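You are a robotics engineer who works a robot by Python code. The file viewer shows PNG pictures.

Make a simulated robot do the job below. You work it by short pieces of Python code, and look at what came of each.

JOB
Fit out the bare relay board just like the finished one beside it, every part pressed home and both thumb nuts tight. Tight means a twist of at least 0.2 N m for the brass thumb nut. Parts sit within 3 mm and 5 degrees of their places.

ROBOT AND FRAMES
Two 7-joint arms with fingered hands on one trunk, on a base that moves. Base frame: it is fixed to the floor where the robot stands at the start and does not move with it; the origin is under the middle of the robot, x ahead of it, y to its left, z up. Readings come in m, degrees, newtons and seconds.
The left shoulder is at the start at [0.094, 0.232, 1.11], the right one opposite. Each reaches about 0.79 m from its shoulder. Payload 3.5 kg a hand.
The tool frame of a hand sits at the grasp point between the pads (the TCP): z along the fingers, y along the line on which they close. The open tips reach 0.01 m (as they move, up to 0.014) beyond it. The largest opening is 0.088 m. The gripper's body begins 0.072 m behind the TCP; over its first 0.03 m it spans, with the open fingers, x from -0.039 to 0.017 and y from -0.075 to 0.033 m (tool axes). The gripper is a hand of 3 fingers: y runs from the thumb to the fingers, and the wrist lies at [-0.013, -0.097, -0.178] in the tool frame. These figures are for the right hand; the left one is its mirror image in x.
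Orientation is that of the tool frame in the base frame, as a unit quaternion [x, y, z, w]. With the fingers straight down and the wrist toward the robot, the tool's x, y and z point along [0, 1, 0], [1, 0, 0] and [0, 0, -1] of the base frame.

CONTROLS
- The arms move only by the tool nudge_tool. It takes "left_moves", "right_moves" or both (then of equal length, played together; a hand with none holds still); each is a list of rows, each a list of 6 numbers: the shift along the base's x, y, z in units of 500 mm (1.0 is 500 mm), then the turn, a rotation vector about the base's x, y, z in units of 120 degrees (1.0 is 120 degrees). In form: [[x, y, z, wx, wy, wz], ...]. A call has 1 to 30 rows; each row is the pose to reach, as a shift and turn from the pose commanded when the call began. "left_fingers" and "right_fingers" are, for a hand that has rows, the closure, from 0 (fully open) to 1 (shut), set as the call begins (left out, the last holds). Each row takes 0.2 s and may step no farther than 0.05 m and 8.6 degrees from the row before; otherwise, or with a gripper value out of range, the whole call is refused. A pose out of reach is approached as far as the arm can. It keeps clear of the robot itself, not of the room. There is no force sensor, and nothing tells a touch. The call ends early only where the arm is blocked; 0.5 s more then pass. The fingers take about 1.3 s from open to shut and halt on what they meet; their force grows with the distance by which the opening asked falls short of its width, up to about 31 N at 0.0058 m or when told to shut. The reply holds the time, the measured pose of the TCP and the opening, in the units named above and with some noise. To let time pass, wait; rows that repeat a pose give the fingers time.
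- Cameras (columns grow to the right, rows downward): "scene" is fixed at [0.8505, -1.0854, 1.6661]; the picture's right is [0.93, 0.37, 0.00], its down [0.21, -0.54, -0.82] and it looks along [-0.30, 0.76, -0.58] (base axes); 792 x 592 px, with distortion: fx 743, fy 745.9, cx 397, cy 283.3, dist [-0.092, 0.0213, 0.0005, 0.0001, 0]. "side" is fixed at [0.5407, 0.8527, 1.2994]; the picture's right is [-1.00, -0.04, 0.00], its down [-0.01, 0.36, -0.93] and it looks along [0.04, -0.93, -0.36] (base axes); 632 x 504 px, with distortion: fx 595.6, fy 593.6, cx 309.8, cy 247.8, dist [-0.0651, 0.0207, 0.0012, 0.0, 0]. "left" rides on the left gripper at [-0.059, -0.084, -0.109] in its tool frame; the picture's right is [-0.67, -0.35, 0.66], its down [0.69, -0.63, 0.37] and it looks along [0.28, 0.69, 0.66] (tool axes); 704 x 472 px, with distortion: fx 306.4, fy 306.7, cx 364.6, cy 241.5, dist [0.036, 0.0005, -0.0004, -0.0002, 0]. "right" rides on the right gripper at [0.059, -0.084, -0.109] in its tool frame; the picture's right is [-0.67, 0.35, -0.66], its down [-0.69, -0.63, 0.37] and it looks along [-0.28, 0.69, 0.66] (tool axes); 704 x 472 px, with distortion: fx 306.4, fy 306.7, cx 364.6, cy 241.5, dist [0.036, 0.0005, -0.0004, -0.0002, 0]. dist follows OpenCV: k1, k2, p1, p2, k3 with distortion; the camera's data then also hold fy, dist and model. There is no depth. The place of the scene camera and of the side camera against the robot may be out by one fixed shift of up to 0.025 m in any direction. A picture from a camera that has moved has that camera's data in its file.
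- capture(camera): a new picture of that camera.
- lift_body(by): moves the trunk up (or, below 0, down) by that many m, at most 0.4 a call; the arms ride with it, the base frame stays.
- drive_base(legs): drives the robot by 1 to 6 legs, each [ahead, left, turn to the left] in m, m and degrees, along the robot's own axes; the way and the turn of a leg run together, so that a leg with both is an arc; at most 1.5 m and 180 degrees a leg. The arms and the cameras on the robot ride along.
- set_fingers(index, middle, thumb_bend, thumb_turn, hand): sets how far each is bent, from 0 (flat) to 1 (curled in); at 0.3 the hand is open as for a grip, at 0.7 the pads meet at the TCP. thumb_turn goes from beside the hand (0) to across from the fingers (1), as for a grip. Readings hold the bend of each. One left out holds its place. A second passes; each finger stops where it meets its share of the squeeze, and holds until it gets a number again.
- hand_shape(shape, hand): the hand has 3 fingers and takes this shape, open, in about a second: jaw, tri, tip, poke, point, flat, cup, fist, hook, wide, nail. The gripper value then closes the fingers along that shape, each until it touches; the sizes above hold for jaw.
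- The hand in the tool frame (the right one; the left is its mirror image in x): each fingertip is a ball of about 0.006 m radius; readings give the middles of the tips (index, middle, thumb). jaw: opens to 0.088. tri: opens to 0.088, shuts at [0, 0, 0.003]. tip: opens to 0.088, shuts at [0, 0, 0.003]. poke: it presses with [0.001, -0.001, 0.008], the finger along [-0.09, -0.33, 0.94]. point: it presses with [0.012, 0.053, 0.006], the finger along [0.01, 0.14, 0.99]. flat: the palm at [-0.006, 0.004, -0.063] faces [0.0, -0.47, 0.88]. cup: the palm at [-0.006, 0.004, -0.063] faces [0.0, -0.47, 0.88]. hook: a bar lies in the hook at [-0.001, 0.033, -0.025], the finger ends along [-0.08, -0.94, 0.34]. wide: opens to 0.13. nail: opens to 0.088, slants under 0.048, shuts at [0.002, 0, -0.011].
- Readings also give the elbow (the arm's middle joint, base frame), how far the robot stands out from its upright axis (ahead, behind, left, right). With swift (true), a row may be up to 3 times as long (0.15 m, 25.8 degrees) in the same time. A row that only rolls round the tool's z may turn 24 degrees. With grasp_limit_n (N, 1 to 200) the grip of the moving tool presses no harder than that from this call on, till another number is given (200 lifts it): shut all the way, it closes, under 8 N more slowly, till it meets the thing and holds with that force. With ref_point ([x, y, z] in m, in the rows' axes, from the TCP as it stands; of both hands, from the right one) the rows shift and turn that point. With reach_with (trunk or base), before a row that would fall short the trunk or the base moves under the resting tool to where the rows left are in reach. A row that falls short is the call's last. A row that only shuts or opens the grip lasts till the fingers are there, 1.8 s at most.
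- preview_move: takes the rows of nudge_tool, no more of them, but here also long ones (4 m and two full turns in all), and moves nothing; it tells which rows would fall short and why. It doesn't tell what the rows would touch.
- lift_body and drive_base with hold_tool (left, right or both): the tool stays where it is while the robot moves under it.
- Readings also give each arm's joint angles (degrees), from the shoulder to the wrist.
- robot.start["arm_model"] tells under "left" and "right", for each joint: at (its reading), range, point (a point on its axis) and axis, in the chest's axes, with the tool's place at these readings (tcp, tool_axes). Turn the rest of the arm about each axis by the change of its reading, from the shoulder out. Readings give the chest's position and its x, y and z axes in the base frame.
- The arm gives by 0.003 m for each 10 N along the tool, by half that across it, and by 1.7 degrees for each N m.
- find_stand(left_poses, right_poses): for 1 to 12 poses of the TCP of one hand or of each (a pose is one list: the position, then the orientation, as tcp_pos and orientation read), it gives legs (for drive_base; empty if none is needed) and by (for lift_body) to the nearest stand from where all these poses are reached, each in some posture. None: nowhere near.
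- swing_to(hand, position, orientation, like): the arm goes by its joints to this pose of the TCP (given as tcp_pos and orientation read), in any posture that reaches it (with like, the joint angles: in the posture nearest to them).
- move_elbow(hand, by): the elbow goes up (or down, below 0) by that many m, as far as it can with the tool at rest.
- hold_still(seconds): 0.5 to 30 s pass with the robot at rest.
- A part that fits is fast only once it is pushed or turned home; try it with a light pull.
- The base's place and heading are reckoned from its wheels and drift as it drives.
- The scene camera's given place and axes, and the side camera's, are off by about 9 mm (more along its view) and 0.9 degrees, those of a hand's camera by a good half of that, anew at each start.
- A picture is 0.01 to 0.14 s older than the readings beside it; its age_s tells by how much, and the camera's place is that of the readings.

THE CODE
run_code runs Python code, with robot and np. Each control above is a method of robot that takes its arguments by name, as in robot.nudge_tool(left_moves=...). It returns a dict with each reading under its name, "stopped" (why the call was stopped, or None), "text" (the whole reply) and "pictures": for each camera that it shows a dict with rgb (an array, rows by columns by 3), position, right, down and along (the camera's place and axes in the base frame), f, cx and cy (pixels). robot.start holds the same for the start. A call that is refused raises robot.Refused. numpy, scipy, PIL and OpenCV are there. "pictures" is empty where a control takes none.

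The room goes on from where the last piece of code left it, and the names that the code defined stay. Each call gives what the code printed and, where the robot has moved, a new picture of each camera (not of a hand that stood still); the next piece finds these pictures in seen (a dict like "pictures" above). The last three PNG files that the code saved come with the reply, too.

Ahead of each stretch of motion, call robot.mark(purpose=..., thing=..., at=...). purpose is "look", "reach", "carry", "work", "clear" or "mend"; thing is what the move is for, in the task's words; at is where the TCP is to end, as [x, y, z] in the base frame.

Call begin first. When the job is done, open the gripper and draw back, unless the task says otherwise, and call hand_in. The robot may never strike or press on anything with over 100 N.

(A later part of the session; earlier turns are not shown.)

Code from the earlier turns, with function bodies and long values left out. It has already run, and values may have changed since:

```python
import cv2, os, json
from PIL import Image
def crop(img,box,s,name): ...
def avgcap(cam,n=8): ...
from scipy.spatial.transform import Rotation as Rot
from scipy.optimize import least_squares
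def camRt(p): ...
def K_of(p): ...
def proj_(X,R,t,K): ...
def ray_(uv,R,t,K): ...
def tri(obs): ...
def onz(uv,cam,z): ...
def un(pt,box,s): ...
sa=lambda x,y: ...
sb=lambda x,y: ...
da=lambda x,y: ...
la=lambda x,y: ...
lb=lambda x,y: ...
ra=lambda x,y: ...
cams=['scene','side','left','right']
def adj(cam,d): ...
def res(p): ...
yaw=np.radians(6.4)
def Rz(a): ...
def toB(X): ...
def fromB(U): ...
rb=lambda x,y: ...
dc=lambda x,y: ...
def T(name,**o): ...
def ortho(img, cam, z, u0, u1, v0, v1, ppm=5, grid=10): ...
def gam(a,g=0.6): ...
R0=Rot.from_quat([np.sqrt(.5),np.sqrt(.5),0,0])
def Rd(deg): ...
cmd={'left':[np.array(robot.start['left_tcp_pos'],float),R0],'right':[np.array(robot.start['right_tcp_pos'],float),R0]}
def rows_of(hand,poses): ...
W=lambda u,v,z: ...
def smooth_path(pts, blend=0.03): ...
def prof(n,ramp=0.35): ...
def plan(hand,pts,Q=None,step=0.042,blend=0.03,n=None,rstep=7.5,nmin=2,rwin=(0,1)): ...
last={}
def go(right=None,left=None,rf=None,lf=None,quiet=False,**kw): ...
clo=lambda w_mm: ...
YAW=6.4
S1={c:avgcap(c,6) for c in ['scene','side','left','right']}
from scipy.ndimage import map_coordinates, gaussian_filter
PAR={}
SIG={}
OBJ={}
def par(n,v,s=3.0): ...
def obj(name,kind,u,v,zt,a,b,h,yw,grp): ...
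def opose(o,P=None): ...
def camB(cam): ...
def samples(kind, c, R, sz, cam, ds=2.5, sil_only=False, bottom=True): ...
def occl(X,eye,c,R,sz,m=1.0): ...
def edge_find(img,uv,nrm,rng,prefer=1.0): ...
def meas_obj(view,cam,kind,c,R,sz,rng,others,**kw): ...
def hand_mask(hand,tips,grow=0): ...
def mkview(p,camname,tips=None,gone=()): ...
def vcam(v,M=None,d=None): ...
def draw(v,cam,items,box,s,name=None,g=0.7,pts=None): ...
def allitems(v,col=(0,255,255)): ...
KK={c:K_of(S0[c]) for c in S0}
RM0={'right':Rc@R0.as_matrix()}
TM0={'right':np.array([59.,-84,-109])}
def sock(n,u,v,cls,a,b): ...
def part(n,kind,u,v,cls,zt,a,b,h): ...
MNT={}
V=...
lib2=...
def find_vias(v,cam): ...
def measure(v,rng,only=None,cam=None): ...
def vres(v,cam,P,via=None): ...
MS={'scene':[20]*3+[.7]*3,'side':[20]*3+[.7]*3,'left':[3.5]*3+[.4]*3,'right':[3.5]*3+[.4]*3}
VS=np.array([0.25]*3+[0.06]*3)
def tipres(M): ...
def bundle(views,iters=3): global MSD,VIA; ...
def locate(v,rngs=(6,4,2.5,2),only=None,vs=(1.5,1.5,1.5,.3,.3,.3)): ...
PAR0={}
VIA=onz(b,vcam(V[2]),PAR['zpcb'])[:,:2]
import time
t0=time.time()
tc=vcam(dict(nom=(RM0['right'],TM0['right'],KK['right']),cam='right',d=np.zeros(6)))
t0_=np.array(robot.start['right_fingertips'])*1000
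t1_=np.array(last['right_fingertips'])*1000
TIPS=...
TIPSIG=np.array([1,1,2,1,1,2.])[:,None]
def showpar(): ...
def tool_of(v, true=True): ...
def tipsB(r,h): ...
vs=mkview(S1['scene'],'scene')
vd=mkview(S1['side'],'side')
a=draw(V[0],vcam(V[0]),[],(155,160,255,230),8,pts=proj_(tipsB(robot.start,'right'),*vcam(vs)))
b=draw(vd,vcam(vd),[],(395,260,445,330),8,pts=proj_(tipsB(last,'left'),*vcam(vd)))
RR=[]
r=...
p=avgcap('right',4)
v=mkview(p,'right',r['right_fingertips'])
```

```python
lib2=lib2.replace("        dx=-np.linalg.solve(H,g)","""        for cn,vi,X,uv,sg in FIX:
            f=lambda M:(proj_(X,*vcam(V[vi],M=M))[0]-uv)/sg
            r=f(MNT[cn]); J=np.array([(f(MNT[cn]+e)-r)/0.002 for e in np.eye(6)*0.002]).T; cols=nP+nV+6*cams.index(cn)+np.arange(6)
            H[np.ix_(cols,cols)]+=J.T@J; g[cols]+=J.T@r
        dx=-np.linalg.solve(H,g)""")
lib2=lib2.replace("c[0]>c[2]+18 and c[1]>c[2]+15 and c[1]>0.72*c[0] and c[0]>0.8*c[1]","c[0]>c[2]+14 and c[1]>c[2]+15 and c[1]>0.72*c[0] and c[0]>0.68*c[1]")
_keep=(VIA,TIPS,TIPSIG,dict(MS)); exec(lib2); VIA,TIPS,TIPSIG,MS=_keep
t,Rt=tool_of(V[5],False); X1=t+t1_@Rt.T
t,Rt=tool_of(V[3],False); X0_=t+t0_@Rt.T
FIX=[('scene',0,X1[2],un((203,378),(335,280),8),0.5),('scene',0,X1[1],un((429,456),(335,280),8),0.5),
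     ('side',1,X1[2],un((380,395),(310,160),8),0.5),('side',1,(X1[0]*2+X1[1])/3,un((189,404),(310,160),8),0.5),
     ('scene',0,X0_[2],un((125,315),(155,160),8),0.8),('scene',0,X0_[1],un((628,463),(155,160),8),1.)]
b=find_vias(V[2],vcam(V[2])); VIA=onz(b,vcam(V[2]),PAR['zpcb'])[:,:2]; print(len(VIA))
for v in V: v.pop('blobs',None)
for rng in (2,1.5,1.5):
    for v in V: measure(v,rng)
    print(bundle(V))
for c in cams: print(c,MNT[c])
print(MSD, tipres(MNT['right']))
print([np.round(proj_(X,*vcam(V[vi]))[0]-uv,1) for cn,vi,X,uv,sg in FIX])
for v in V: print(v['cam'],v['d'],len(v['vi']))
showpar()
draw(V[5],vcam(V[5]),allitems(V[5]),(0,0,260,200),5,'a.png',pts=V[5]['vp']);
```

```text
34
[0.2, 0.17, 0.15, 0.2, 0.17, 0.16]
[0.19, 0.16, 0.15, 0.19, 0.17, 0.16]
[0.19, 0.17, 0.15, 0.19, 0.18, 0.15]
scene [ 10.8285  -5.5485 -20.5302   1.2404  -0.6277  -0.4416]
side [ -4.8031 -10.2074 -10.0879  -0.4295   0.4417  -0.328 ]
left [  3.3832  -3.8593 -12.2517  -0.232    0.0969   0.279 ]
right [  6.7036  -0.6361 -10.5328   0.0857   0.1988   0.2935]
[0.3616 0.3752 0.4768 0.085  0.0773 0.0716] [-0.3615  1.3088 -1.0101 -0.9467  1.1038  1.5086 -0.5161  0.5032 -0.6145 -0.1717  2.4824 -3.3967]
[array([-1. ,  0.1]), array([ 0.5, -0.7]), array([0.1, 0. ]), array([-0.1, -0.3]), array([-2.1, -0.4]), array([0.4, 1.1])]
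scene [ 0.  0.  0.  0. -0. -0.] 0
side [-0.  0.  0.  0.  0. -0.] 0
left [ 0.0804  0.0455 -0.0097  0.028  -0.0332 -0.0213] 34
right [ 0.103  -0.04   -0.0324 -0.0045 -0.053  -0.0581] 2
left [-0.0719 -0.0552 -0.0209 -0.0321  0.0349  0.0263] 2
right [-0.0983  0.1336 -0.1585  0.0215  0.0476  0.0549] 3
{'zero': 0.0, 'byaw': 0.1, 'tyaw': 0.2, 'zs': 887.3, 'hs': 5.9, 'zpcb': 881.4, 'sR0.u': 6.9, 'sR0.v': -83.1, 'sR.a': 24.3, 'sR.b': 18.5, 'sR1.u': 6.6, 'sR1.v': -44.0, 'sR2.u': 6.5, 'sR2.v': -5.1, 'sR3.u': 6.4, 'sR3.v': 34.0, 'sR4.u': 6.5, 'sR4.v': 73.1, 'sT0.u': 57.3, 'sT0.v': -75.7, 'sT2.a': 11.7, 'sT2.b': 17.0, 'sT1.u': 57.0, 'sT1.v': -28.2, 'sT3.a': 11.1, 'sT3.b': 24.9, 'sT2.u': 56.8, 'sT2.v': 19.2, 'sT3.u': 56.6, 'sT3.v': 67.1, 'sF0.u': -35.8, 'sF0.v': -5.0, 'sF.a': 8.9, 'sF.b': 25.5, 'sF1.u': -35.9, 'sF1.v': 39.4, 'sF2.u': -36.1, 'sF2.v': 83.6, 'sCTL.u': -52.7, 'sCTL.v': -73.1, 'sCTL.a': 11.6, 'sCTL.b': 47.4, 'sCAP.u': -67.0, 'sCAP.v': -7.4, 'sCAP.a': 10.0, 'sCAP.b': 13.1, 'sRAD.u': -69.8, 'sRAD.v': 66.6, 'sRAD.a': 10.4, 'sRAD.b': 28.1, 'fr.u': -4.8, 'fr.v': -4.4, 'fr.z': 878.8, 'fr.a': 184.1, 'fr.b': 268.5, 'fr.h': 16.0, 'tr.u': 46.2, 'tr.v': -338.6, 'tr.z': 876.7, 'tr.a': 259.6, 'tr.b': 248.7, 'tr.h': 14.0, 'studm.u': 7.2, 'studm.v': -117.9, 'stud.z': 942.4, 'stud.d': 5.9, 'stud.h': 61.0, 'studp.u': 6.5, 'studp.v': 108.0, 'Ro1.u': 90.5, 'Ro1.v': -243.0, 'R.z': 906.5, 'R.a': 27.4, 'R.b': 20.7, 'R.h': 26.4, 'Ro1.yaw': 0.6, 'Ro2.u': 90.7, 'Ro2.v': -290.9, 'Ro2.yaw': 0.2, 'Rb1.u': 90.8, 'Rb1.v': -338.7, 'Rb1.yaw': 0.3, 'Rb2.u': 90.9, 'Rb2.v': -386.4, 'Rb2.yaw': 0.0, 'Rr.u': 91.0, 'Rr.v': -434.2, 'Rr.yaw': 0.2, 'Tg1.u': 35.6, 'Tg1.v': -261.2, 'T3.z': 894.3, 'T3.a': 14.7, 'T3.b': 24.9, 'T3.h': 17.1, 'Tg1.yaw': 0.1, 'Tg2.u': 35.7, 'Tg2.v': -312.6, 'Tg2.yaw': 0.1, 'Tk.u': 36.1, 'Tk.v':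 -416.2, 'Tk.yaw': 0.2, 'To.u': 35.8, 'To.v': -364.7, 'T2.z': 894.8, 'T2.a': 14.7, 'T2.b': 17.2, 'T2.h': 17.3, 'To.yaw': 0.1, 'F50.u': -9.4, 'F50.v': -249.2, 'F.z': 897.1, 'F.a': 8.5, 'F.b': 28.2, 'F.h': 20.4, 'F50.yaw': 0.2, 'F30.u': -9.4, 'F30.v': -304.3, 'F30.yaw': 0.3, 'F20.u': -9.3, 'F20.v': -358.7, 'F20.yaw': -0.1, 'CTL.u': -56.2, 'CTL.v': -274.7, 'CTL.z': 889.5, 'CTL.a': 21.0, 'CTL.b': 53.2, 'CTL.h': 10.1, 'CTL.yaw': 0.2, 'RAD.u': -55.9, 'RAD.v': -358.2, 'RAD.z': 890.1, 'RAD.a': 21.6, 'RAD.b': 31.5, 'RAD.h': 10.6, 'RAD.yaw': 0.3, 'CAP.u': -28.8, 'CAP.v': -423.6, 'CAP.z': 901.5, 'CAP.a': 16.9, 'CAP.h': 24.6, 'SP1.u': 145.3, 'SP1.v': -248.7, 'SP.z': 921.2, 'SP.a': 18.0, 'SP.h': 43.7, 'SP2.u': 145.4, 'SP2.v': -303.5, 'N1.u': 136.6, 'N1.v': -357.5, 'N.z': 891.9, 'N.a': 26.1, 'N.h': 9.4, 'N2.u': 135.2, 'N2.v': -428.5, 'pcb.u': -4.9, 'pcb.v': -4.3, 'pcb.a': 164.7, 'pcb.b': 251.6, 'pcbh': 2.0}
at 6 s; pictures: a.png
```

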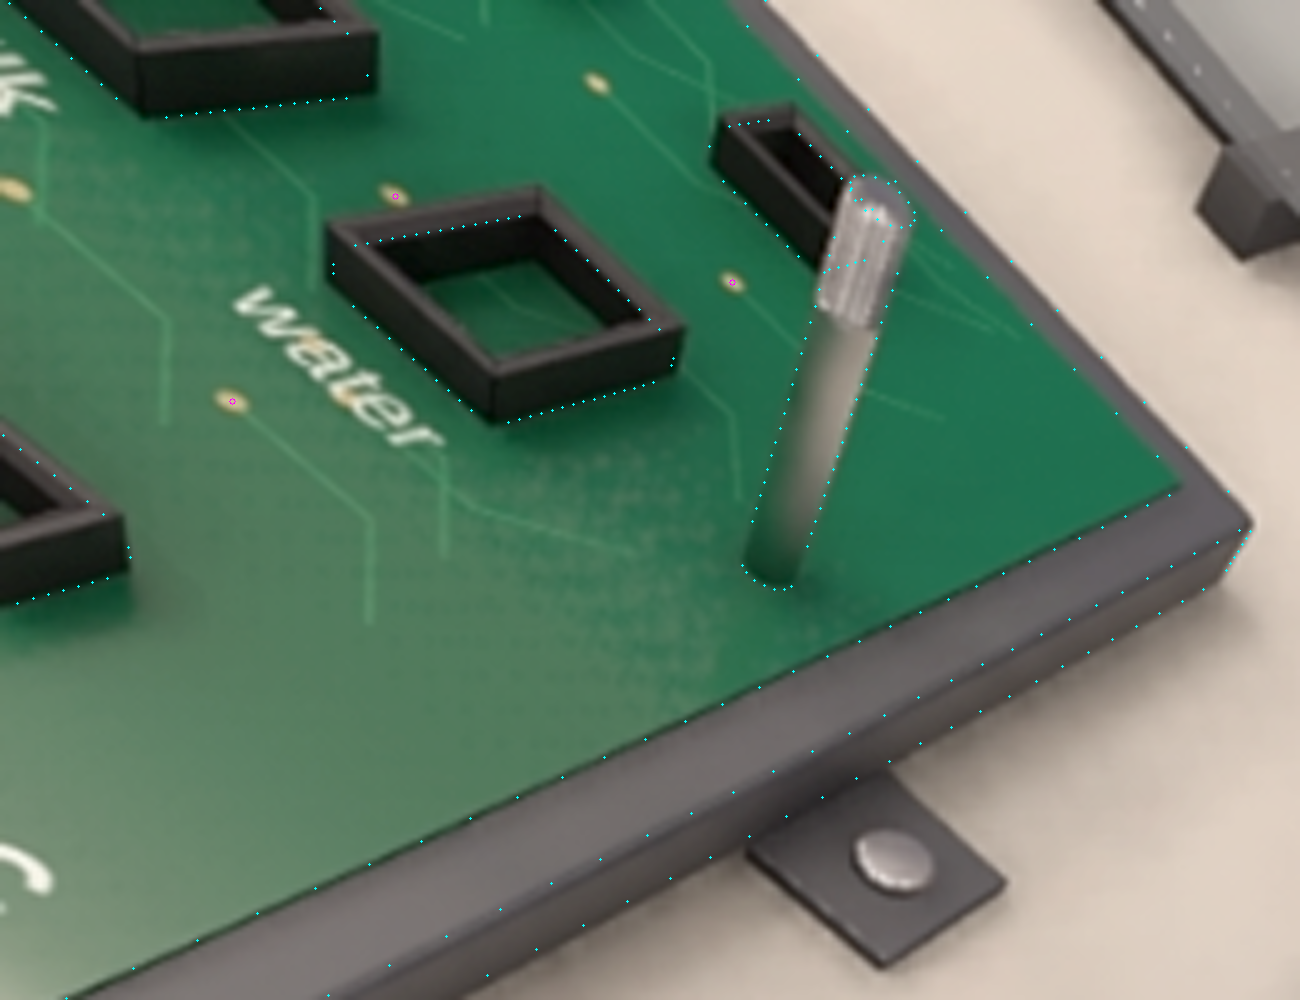

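```python
PAR['zs']=PAR['zpcb']+8.2; PAR['hs']=8.2; PAR0['hs']=8.2; SIG['hs']=0.3
TIPS[5]=(t0_[2],(294.6,392.)); TIPSIG=np.array([1,1,3,1,1,3.])[:,None]
for rng in (1.2,1.2,1.2):
    for v in V: measure(v,rng)
    print(bundle(V))
print(MNT['right'],{k:round(float(x),1) for k,x in PAR.items() if k[0] in 'szh'})
GONE=set(); OFF=np.zeros(3); OFFR=np.zeros(3)
def look(n=4,loc=True,only=None,extra=(),keep=False,quiet=False):
    global OFF,OFFR,cur
    p=avgcap('right',n); v=mkview(p,'right',last['right_fingertips'],GONE); v['extra']=list(extra); v['tips']=np.array(last['right_fingertips'])*1000
    st=locate(v,rngs=(3,2,1.5),only=only,vs=(.6,.6,.6,.12,.12,.12)) if loc else None
    t,Rt=tool_of(v); tn,_=tool_of(v,False); v['t']=t; v['Rt']=Rt
    OFF=t-toB(cmd['right'][0])[0]*1000
    OFFR=np.degrees(Rot.from_matrix(Rt@(Rz(yaw).T@cmd['right'][1].as_matrix()).T).as_rotvec())
    v['off']=OFF.copy(); v['offr']=OFFR.copy()
    if not quiet: print('look',st,'tool',np.round(t,1),'vis-nom',np.round(t-tn,1),'off',np.round(OFF,1),np.round(OFFR,2),'tcp-reading',np.round(toB(last['right_tcp_pos'])[0]*1000-t,1))
    cur=v
    if keep: V.append(v)
    return v
def Wt(p): return W(*(np.array(p,float)-OFF))
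def mark(purpose,thing,p): robot.mark(purpose=purpose,thing=thing,at=[round(float(x),4) for x in W(*p)])
v=look()
G=np.array([PAR['CTL.u'],PAR['CTL.v']+1,PAR['CTL.z']-5+3.3]); print(G)
mark('reach','CONTROL module',G)
go(right=plan('right',[Wt(G+[0,0,20])],Rd(YAW+0.2),step=0.025))
v=look(keep=True)
draw(v,vcam(v),allitems(v),(200,170,480,440),4,'a.png');
```

```text
[0.18, 0.18, 0.13, 0.18, 0.2, 0.14]
[0.19, 0.19, 0.12, 0.18, 0.21, 0.14]
[0.19, 0.19, 0.12, 0.18, 0.2, 0.13]
[  6.2238  -0.588  -11.1087   0.1135   0.1272   0.2998] {'zero': 0.0, 'zs': 889.6, 'hs': 8.2, 'zpcb': 881.2, 'sR0.u': 7.2, 'sR0.v': -82.8, 'sR.a': 25.4, 'sR.b': 18.8, 'sR1.u': 7.0, 'sR1.v': -43.8, 'sR2.u': 6.9, 'sR2.v': -5.1, 'sR3.u': 6.8, 'sR3.v': 33.8, 'sR4.u': 6.5, 'sR4.v': 73.3, 'sT0.u': 57.4, 'sT0.v': -75.5, 'sT2.a': 12.3, 'sT2.b': 16.8, 'sT1.u': 57.3, 'sT1.v': -28.4, 'sT3.a': 12.1, 'sT3.b': 24.7, 'sT2.u': 57.0, 'sT2.v': 18.7, 'sT3.u': 56.8, 'sT3.v': 67.0, 'sF0.u': -36.2, 'sF0.v': -5.0, 'sF.a': 8.5, 'sF.b': 25.4, 'sF1.u': -36.3, 'sF1.v': 39.2, 'sF2.u': -36.5, 'sF2.v': 83.2, 'sCTL.u': -52.9, 'sCTL.v': -72.9, 'sCTL.a': 11.5, 'sCTL.b': 47.4, 'sCAP.u': -67.3, 'sCAP.v': -7.4, 'sCAP.a': 9.8, 'sCAP.b': 13.0, 'sRAD.u': -70.0, 'sRAD.v': 67.0, 'sRAD.a': 10.4, 'sRAD.b': 28.1, 'studm.u': 7.0, 'studm.v': -117.7, 'stud.z': 942.4, 'stud.d': 5.9, 'stud.h': 61.0, 'studp.u': 6.3, 'studp.v': 108.1}
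look (905, 0.15) tool [ -50.5 -268.9  960.1] vis-nom [-0.   0.   0.1] off [0.5 1.1 5.1] [-0.08  0.03 -0.02] tcp-reading [-0.4  1.1 -3.1]
[ -56.5949 -273.8331  886.4974]
t=6.5 stop None cmdB [ -57.1 -274.9  901.4] err [0.5 1.2 4.1] rot [ 0.01  0.16 -0.11] w 0.0346
look (766, 0.2) tool [ -56.  -274.1  905.8] vis-nom [-0.4 -0.5  0.9] off [1.1 0.8 4.3] [-0.05  0.08 -0.23] tcp-reading [-0.6  0.4 -0.3]
at 7 s; pictures: scene, right, side, a.png
```

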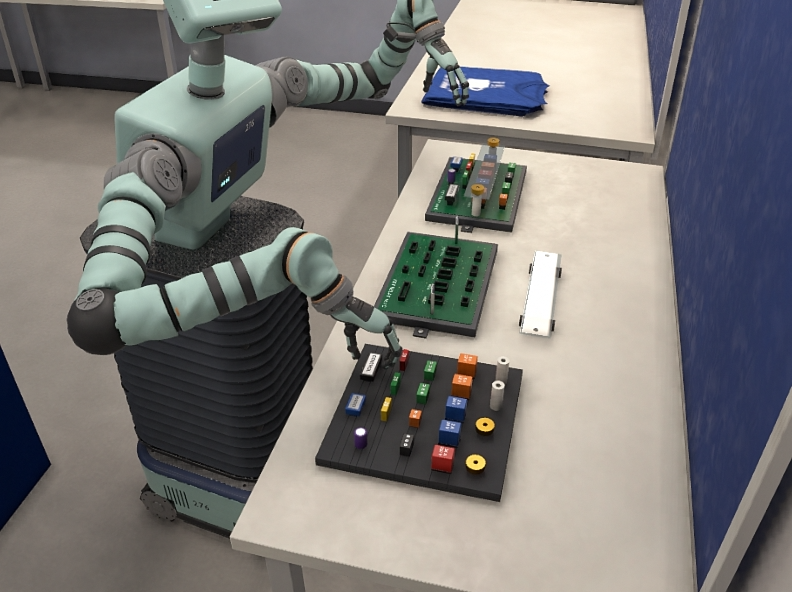

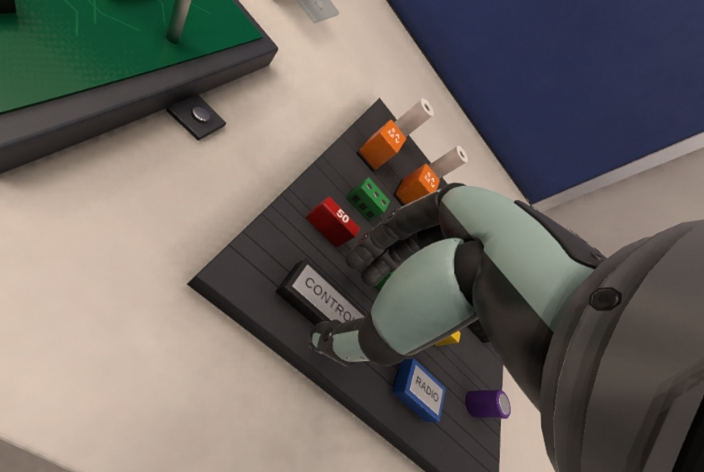

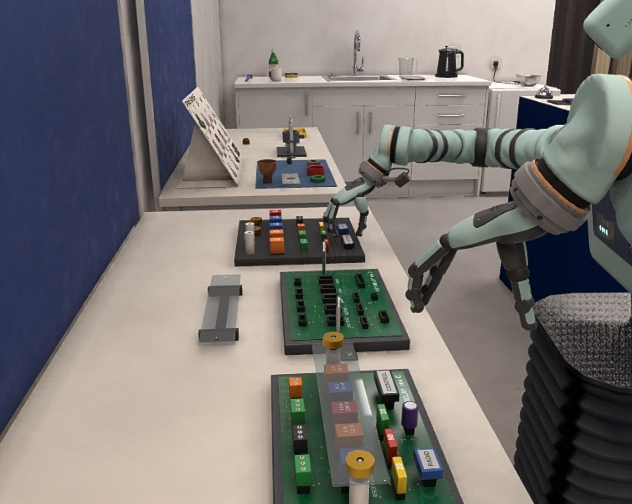

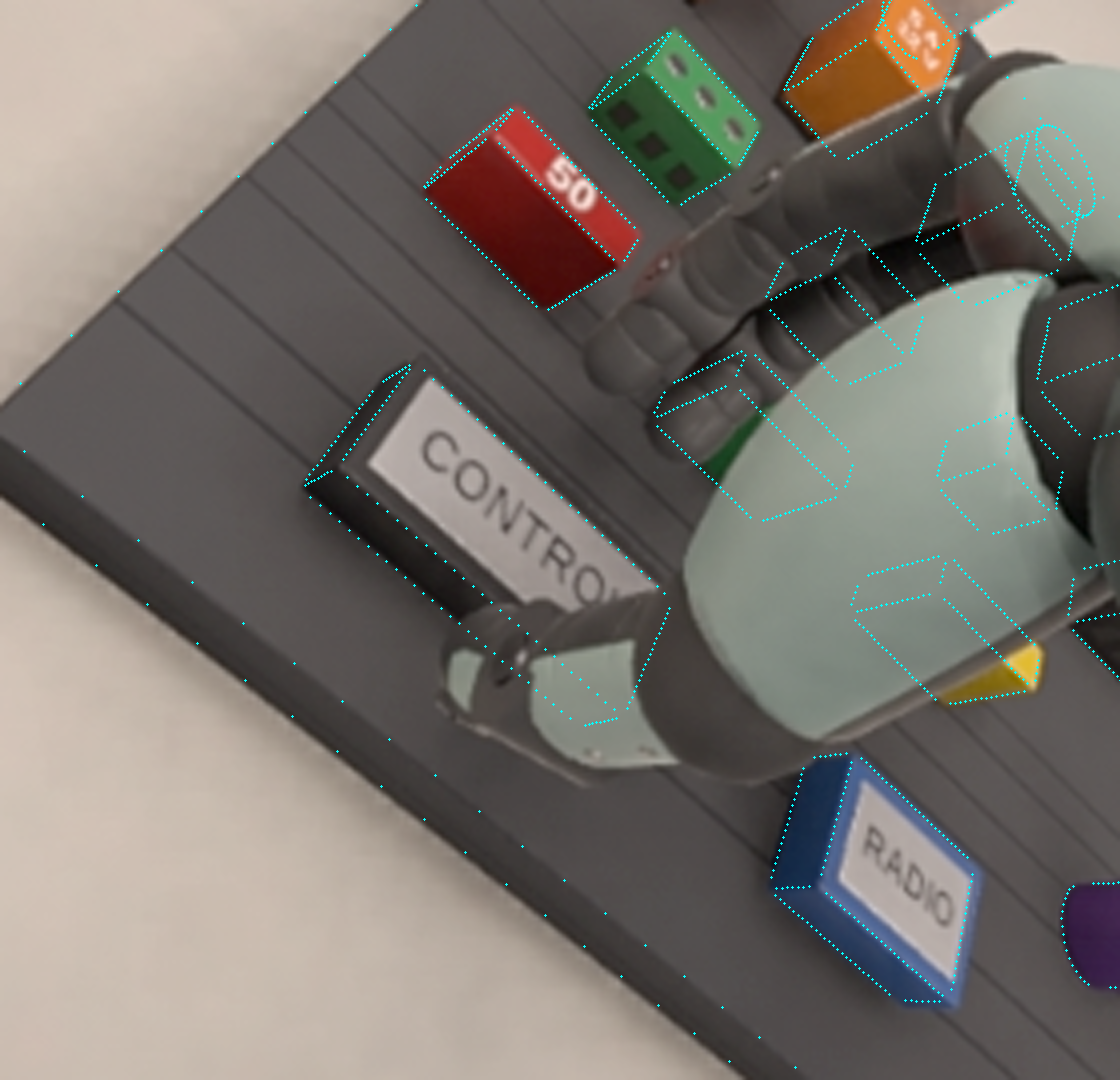

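```python
for n,a,b in (('CTL',18,50),('RAD',18,28)):
    obj(n+'l','plate',n+'.u',n+'.v',n+'.z',par(n+'l.a',a,1.5),par(n+'l.b',b,1.5),'pcbh',n+'.yaw','base')
    PAR[n+'.a']=PAR0[n+'.a']=22.; PAR[n+'.b']=PAR0[n+'.b']=b+4.; PAR[n+'.u']+=0.6
def measure(v,rng,only=None,cam=None):
    cam=vcam(v) if cam is None else cam; v['m']={}
    live={n:opose(o) for n,o in OBJ.items() if n not in v['gone'] and not(n in('CTLl','RADl') and n[:3] in v['gone'])}
    for n,ps in live.items():
        o=OBJ[n]
        if only and not only(n): continue
        oth=[q for k,q in live.items() if k!=n and k+'l'!=n and OBJ[k]['grp']!='base']+list(v.get('extra',[]))
        m=meas_obj(v,cam,o['kind'],*ps,rng,oth,ds=(8 if n in('frame','tray','pcb') else 2.5),bottom=(n not in('frame','tray') and not n.startswith('stud')))
        if m is not None and n in('CTL','RAD'):
            k=m['L'][:,2]<-0.01; m={a:b[k] for a,b in m.items()} if k.any() else None
        if m is not None: v['m'][n]=m
    v['vi']=np.zeros(0,int); v['vp']=np.zeros((0,2))
    if len(VIA) and v['cam'] in('left','right'):
        if 'blobs' not in v: v['blobs']=find_vias(v,cam)
        if len(v['blobs']):
            X=np.c_[VIA,np.full(len(VIA),PAR['zpcb'])]; uv=proj_(X,*cam)
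            uv[(X-cam[1])@cam[0][2]<0.45*np.linalg.norm(X-cam[1],axis=1)]=-1e4
            dd=np.linalg.norm(uv[:,None]-v['blobs'][None],axis=2); j=dd.argmin(1); ok=dd.min(1)<rng
            v['vi']=np.nonzero(ok)[0]; v['vp']=v['blobs'][j[ok]]
V[3]['mask']=cv2.dilate(V[3]['mask'],np.ones((31,31),np.uint8))
# the hand mask follows the calibrated mount from now on
def hand_mask(hand,tips,grow=0):
    m=np.zeros((472,704),np.uint8)
    poly=np.array([(366,310),(383,266),(436,232),(436,184),(470,178),(525,198),(600,250),(650,224),(704,214),(704,472),(550,472),(536,370),(470,330),(400,372),(354,364)])
    cv2.fillPoly(m,[poly],1)
    cam=toolcam(); tp=np.array(tips,float)*1000
    uv=proj_(tp,*cam); I=lambda p:tuple(int(round(x)) for x in p)
    for k,(b,wd) in enumerate([((445,203),36),((450,235),34),((385,338),50)]):
        mid=proj_(tp[k]+([2,14,-16],[-2,14,-16],[0,-7,-14])[k],*cam)[0]
        cv2.line(m,I(uv[k]),I(mid),1,(30,30,36)[k]+grow); cv2.line(m,I(mid),b,1,wd+4+grow)
    return m
def toolcam(): return vcam(dict(nom=(RM0['right'],TM0['right'],KK['right']),cam='right',d=np.zeros(6)))
for i in (5,6): V[i]['mask']=hand_mask('right',last['right_fingertips'])
for rng in (2,1.5,1.2):
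    for v in V: measure(v,rng)
    print(bundle(V))
print(MNT['right'],[v['d'] for v in V[3:]]); print({k:round(float(x),1) for k,x in PAR.items() if k[:3] in ('CTL','RAD','tr.')})
v=look()
im=draw(v,vcam(v),allitems(v),(200,170,480,440),4); mk=cv2.resize(v['mask'][170:440,200:480],None,fx=4,fy=4); im[mk>0,0]=160; Image.fromarray(im).save('a.png')
G=np.array([PAR['CTL.u'],PAR['CTL.v']+1,PAR['CTL.z']-4.5+3.3]); print(G)
go(right=plan('right',[Wt(G)],step=0.012),rf=clo(30))
print(last['right_fingertips'])
v=look(keep=True)
draw(v,vcam(v),allitems(v),(240,200,440,400),5,'b.png');
```

```text
[0.21, 0.18, 0.14, 0.18, 0.23, 0.16, 0.13]
[0.2, 0.19, 0.15, 0.18, 0.21, 0.13, 0.11]
[0.19, 0.19, 0.13, 0.16, 0.21, 0.12, 0.1]
[  6.3812  -0.9138 -11.7328   0.205    0.1732   0.271 ] [array([ 0.0964, -0.0641, -0.0704, -0.0381, -0.0517, -0.0422]), array([-0.0409, -0.0526, -0.0305, -0.028 ,  0.0263,  0.0149]), array([-0.2904, -0.0123,  0.2039,  0.0121,  0.0618,  0.0393]), array([ 0.2079,  0.1126, -0.2041,  0.0386, -0.0121,  0.0021])]
{'tr.u': 45.8, 'tr.v': -338.5, 'tr.z': 876.4, 'tr.a': 260.1, 'tr.b': 249.3, 'tr.h': 14.0, 'CTL.u': -56.8, 'CTL.v': -274.1, 'CTL.z': 890.5, 'CTL.a': 21.0, 'CTL.b': 53.8, 'CTL.h': 11.3, 'CTL.yaw': 0.1, 'RAD.u': -56.6, 'RAD.v': -359.0, 'RAD.z': 890.4, 'RAD.a': 21.5, 'RAD.b': 33.1, 'RAD.h': 11.1, 'RAD.yaw': 0.1, 'CTLl.a': 16.4, 'CTLl.b': 48.4, 'RADl.a': 16.4, 'RADl.b': 28.3}
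look (758, 0.1) tool [ -55.9 -273.9  905.2] vis-nom [-0.2 -0.3  0.3] off [1.3 1.1 3.7] [-0.09  0.02 -0.22] tcp-reading [-0.8  0.2  0.3]
[ -56.7873 -273.1361  889.3001]
t=7.4 stop None cmdB [ -58.1 -274.2  885.6] err [-1.   2.   2.8] rot [ 0.01  0.16 -0.11] w 0.03
[[0.0051, 0.0214, 0.0034], [-0.0095, 0.0213, 0.0035], [-0.0004, -0.0211, 0.0018]]
look (729, 0.16) tool [ -57.2 -272.6  889.5] vis-nom [ 0.4  0.1 -0.2] off [0.9 1.6 3.9] [-0.1  -0.02 -0.2 ] tcp-reading [-1.8  0.4 -1.1]
at 7 s; pictures: scene, right, side, a.png, b.png
```

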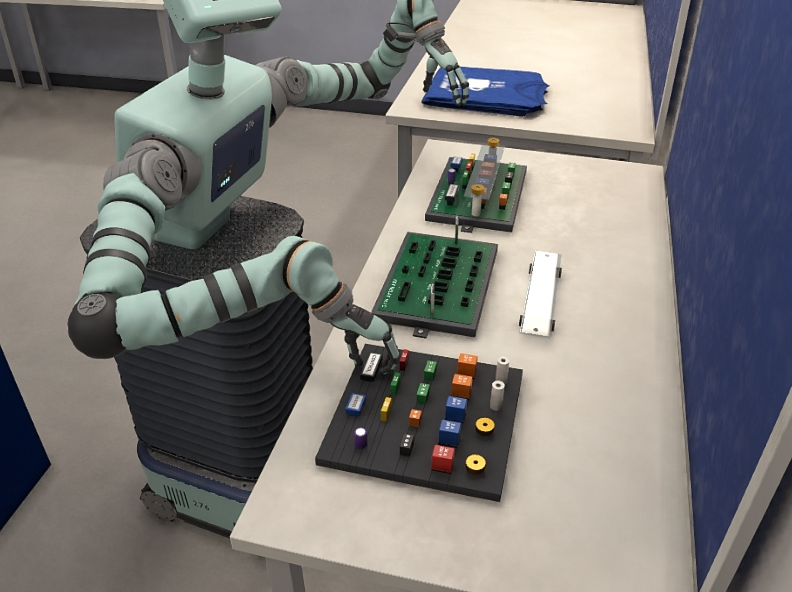

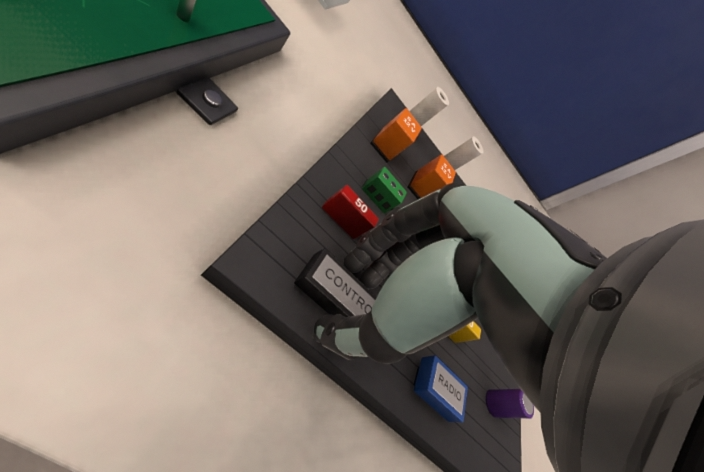

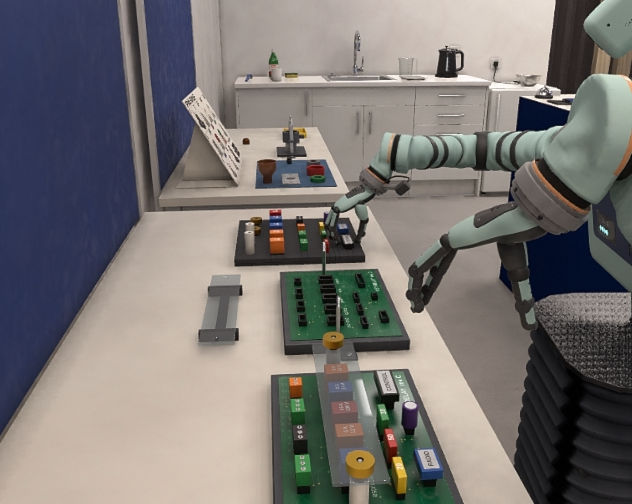

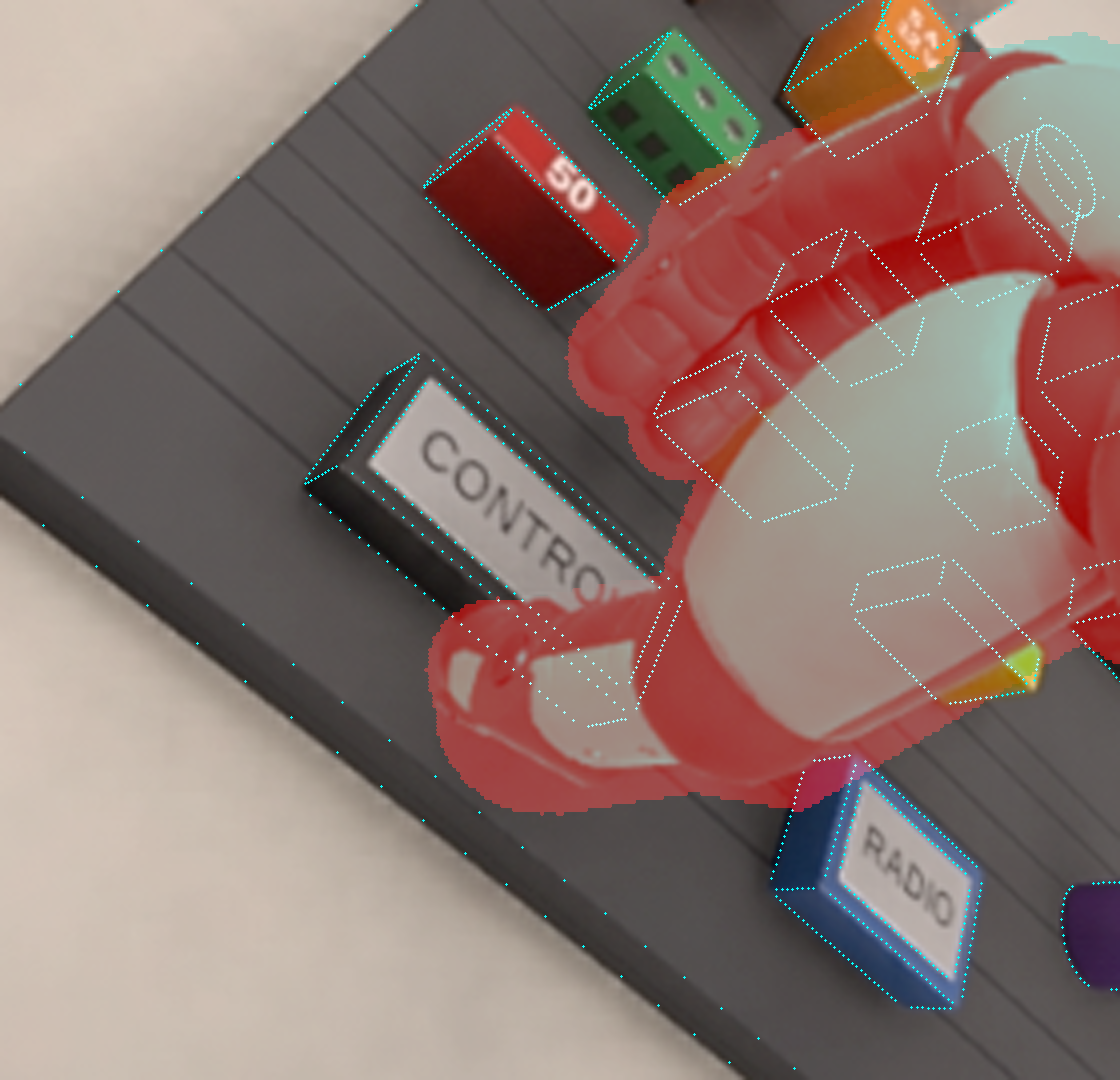

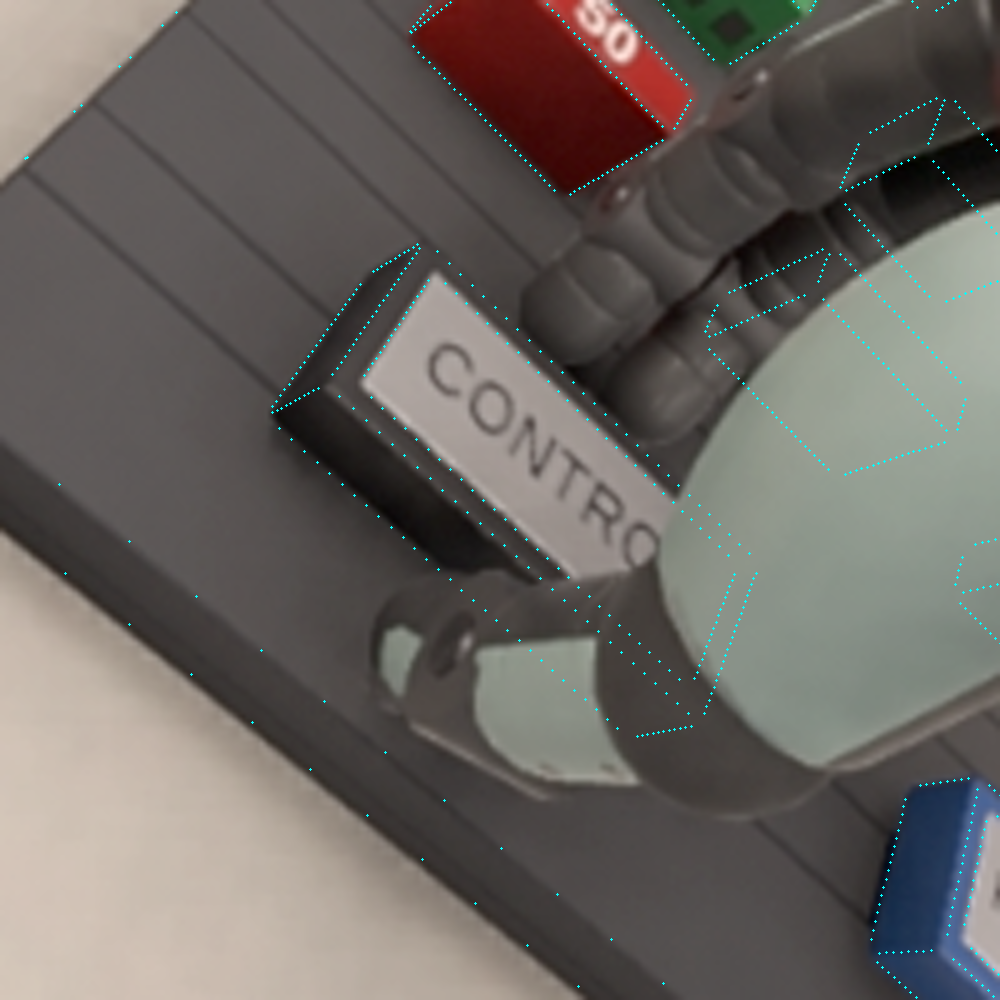

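```python
def hold(): return [(cmd['right'][0].copy(),cmd['right'][1])]
def fit_part(v,n,c0,R0_,sg=(2,2,.4,1.5,1.5,2),rngs=(5,3,2,1.5),extra=()):
    # pose (top centre, rotation) of part n in view v, board frame
    cam=vcam(v); sg=np.array(sg,float); x=np.zeros(6)
    o=OBJ[n]; subs=[(n,o['kind'],opose(o)[2])]+([(n+'l','plate',opose(OBJ[n+'l'])[2])] if n+'l' in OBJ else [])
    ps=lambda x:(c0+x[:3],Rot.from_rotvec(np.radians(x[3:])).as_matrix()@R0_)
    oth=[opose(q) for k,q in OBJ.items() if k!=n and k not in v['gone'] and q['grp']=='part']+list(extra)
    for rng in rngs:
        ms=[]
        for k,kind,sz in subs:
            m=meas_obj(v,cam,kind,*ps(x),sz,rng,oth,ds=1.5)
            if m is not None and k in('CTL','RAD'):
                kk=m['L'][:,2]<-0.01; m={a:b[kk] for a,b in m.items()}
            if m is not None and len(m['L']): ms.append((m,sz))
        def f(x):
            c,R=ps(x)
            return np.concatenate([((proj_(c+(m['L']*sz)@R.T,*cam)-m['pt'])*m['n']).sum(1)*m['w']/0.5*0.5 for m,sz in ms]+[x/sg])
        x=least_squares(f,x,loss='cauchy',f_scale=max(0.7,rng/3),x_scale=sg,max_nfev=20).x
    r=f(x)[:-6]
    return (*ps(x),len(r),float(np.median(np.abs(r))))
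rv=lambda R:np.degrees(Rot.from_matrix(R).as_rotvec())
def part_items(n,c,R,col=(255,255,0)):
    it=[(OBJ[n]['kind'],c,R,opose(OBJ[n])[2],col)]
    if n+'l' in OBJ: it.append(('plate',c,R,opose(OBJ[n+'l'])[2],col))
    return it
def inhand(v,n,c,R):
    global HELD
    HELD=dict(n=n,c=v['Rt'].T@(c-v['t']),R=v['Rt'].T@R); return HELD
go(right=hold(),rf=1.0)
print(last['right_fingertips'],last['right_bend'])
GONE.add('CTL'); GONE.add('CTLl')
v=look()
c,R,nn,e=fit_part(v,'CTL',*opose(OBJ['CTL'])[:2]); print(c-opose(OBJ['CTL'])[0],rv(R),nn,e)
print(inhand(v,'CTL',c,R)['c'])
draw(v,vcam(v),allitems(v)+part_items('CTL',c,R),(240,200,440,400),5,'b.png');
```

```text
t=8.5 stop None cmdB [ -58.1 -274.2  885.6] err [-0.9  2.   2.7] rot [ 0.01  0.16 -0.11] w 0.0198
[[0.0055, 0.0141, 0.0025], [-0.0097, 0.0141, 0.0039], [-0.0001, -0.0136, 0.0028]] [0.63, 0.63, 0.6, 1.0]
look (666, 0.12) tool [ -57.  -272.6  889.3] vis-nom [ 0.5  0.  -0.3] off [1.1 1.6 3.8] [-0.1   0.02 -0.22] tcp-reading [-2.   0.4 -1. ]
[ 0.2388 -0.3195  0.0493] [ 0.3407  0.0535 -0.5766] 88 0.07460188516974961
[-1.8135  0.4091 -1.2017]
at 8 s; pictures: scene, right, side, b.png
```

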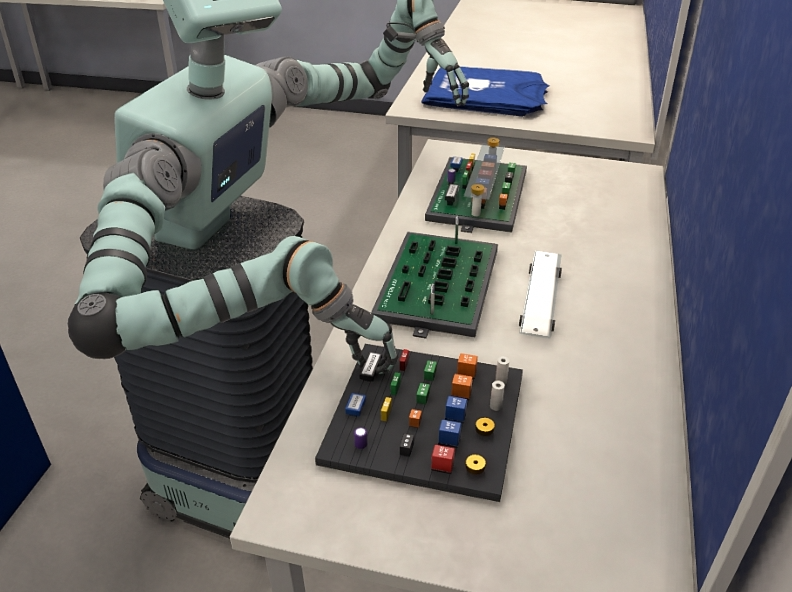

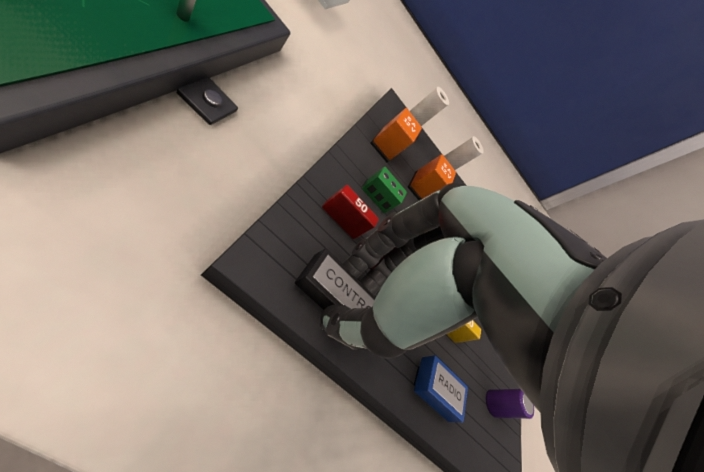

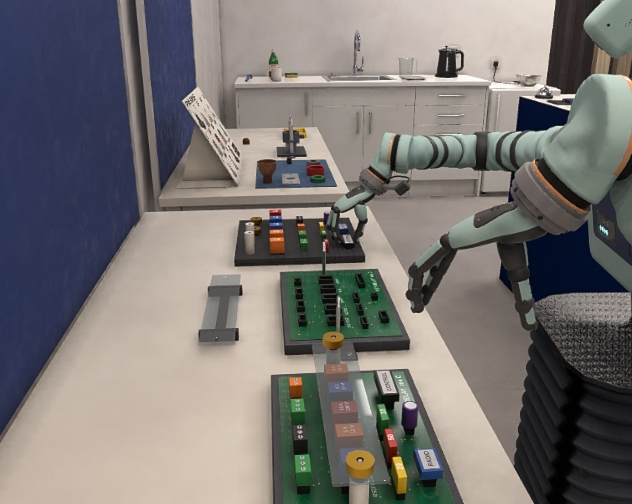

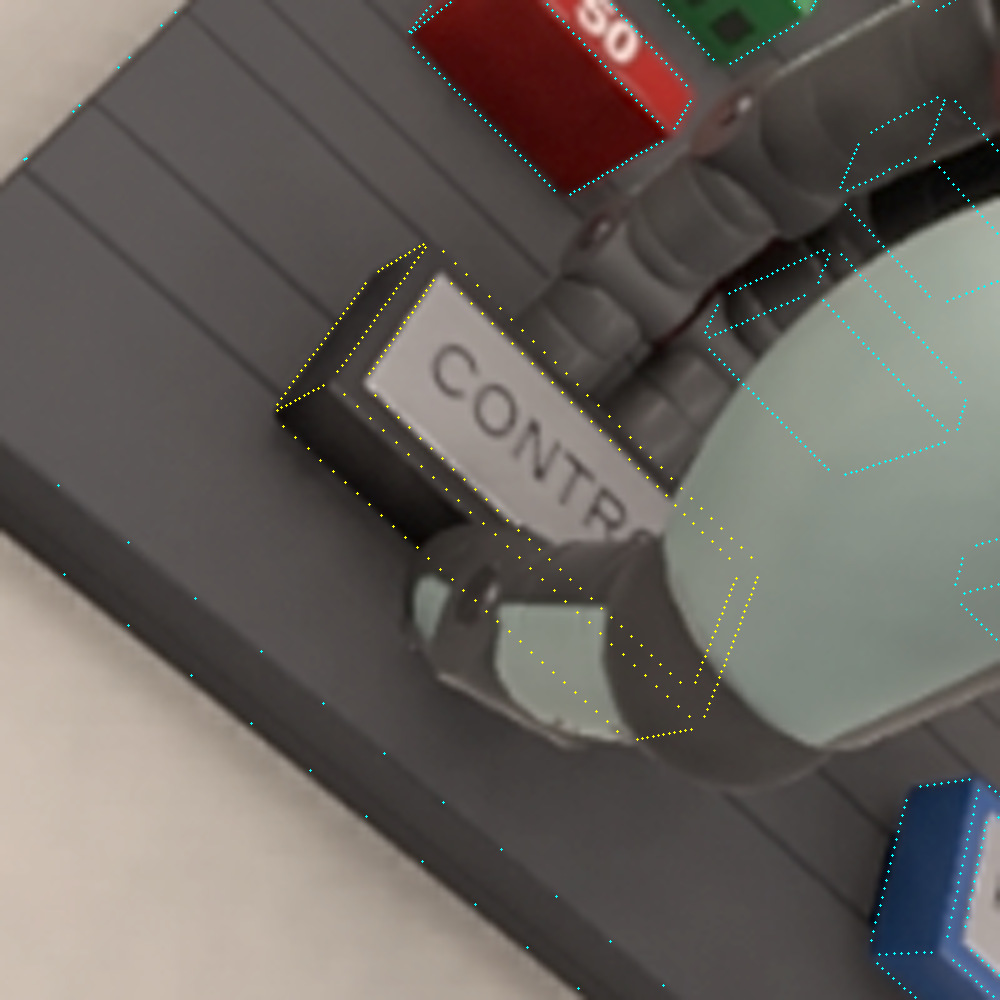

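```python
def tool_for(ctop,yawdeg=None,level=False):
    # tool pose that puts the held part's top centre at ctop with the board's heading
    yw=PAR['byaw'] if yawdeg is None else yawdeg
    Rt=Rz(np.radians(yw))@HELD['R'].T
    if not level:
        y=np.arctan2(Rt[1,1],Rt[0,1]); Rt=Rz(y)@R0.as_matrix()
    return np.array(ctop,float)-Rt@HELD['c'],Rt
def Qc(Rt): return Rot.from_matrix(Rz(yaw)@Rot.from_rotvec(-np.radians(OFFR)).as_matrix()@Rt)
def held_pose(v): return v['t']+v['Rt']@HELD['c'],v['Rt']@HELD['R']
def seat(n,s): return np.array([PAR[s+'.u'],PAR[s+'.v'],PAR['zs']+opose(OBJ[n])[2][2]])
S=seat('CTL','sCTL'); t,Rt=tool_for(S+[0,0,16]); print(S,t)
mark('carry','CONTROL module',tool_for(S)[0])
p0=cur['t']
go(right=plan('right',[Wt(p0+[0,0,18])],step=0.008,n=3),quiet=True)
go(right=plan('right',[Wt([p0[0],p0[1],945]),Wt([t[0],t[1],945]),Wt(t)],Qc(Rt),blend=0.035))
def held_box(pad=0):
    o=opose(OBJ[HELD['n']]); t=toB(cmd['right'][0])[0]*1000+OFF; Rt=Rz(yaw).T@cmd['right'][1].as_matrix()
    return (t+Rt@HELD['c'],Rt@HELD['R'],o[2]+[2,2,9+pad])
v=look(extra=[held_box()],keep=True)
c0,Rr=held_pose(v)
c,R,nn,e=fit_part(v,'CTL',c0,Rr); print(c-c0,rv(R),nn,e,c-S)
draw(v,vcam(v),allitems(v)+part_items('CTL',c,R),(240,200,440,400),5,'b.png');
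draw(v,vcam(v),allitems(v),(0,0,480,472),2,'a.png',pts=v['vp']);
```

```text
[-53.0121 -72.2472 900.4544] [-53.4458 -70.4394 915.2527]
t=12.1 stop None cmdB [-54.5 -72.  911.5] err [0.5 2.  3.2] rot [ 0.3  -0.08 -0.18] w 0.0152
look (808, 0.23) tool [-53.3 -71.3 914.8] vis-nom [ 1.3 -1.1  0.6] off [1.3 0.7 3.3] [ 0.15 -0.17 -0.13] tcp-reading [-0.8  1.2 -0.1]
[-0.2974  0.0814  0.0983] [ 2.1201  1.9744 -1.0142] 88 0.14629348065016579 [-0.1301 -0.7475 15.6561]
at 12 s; pictures: scene, right, side, b.png, a.png
```

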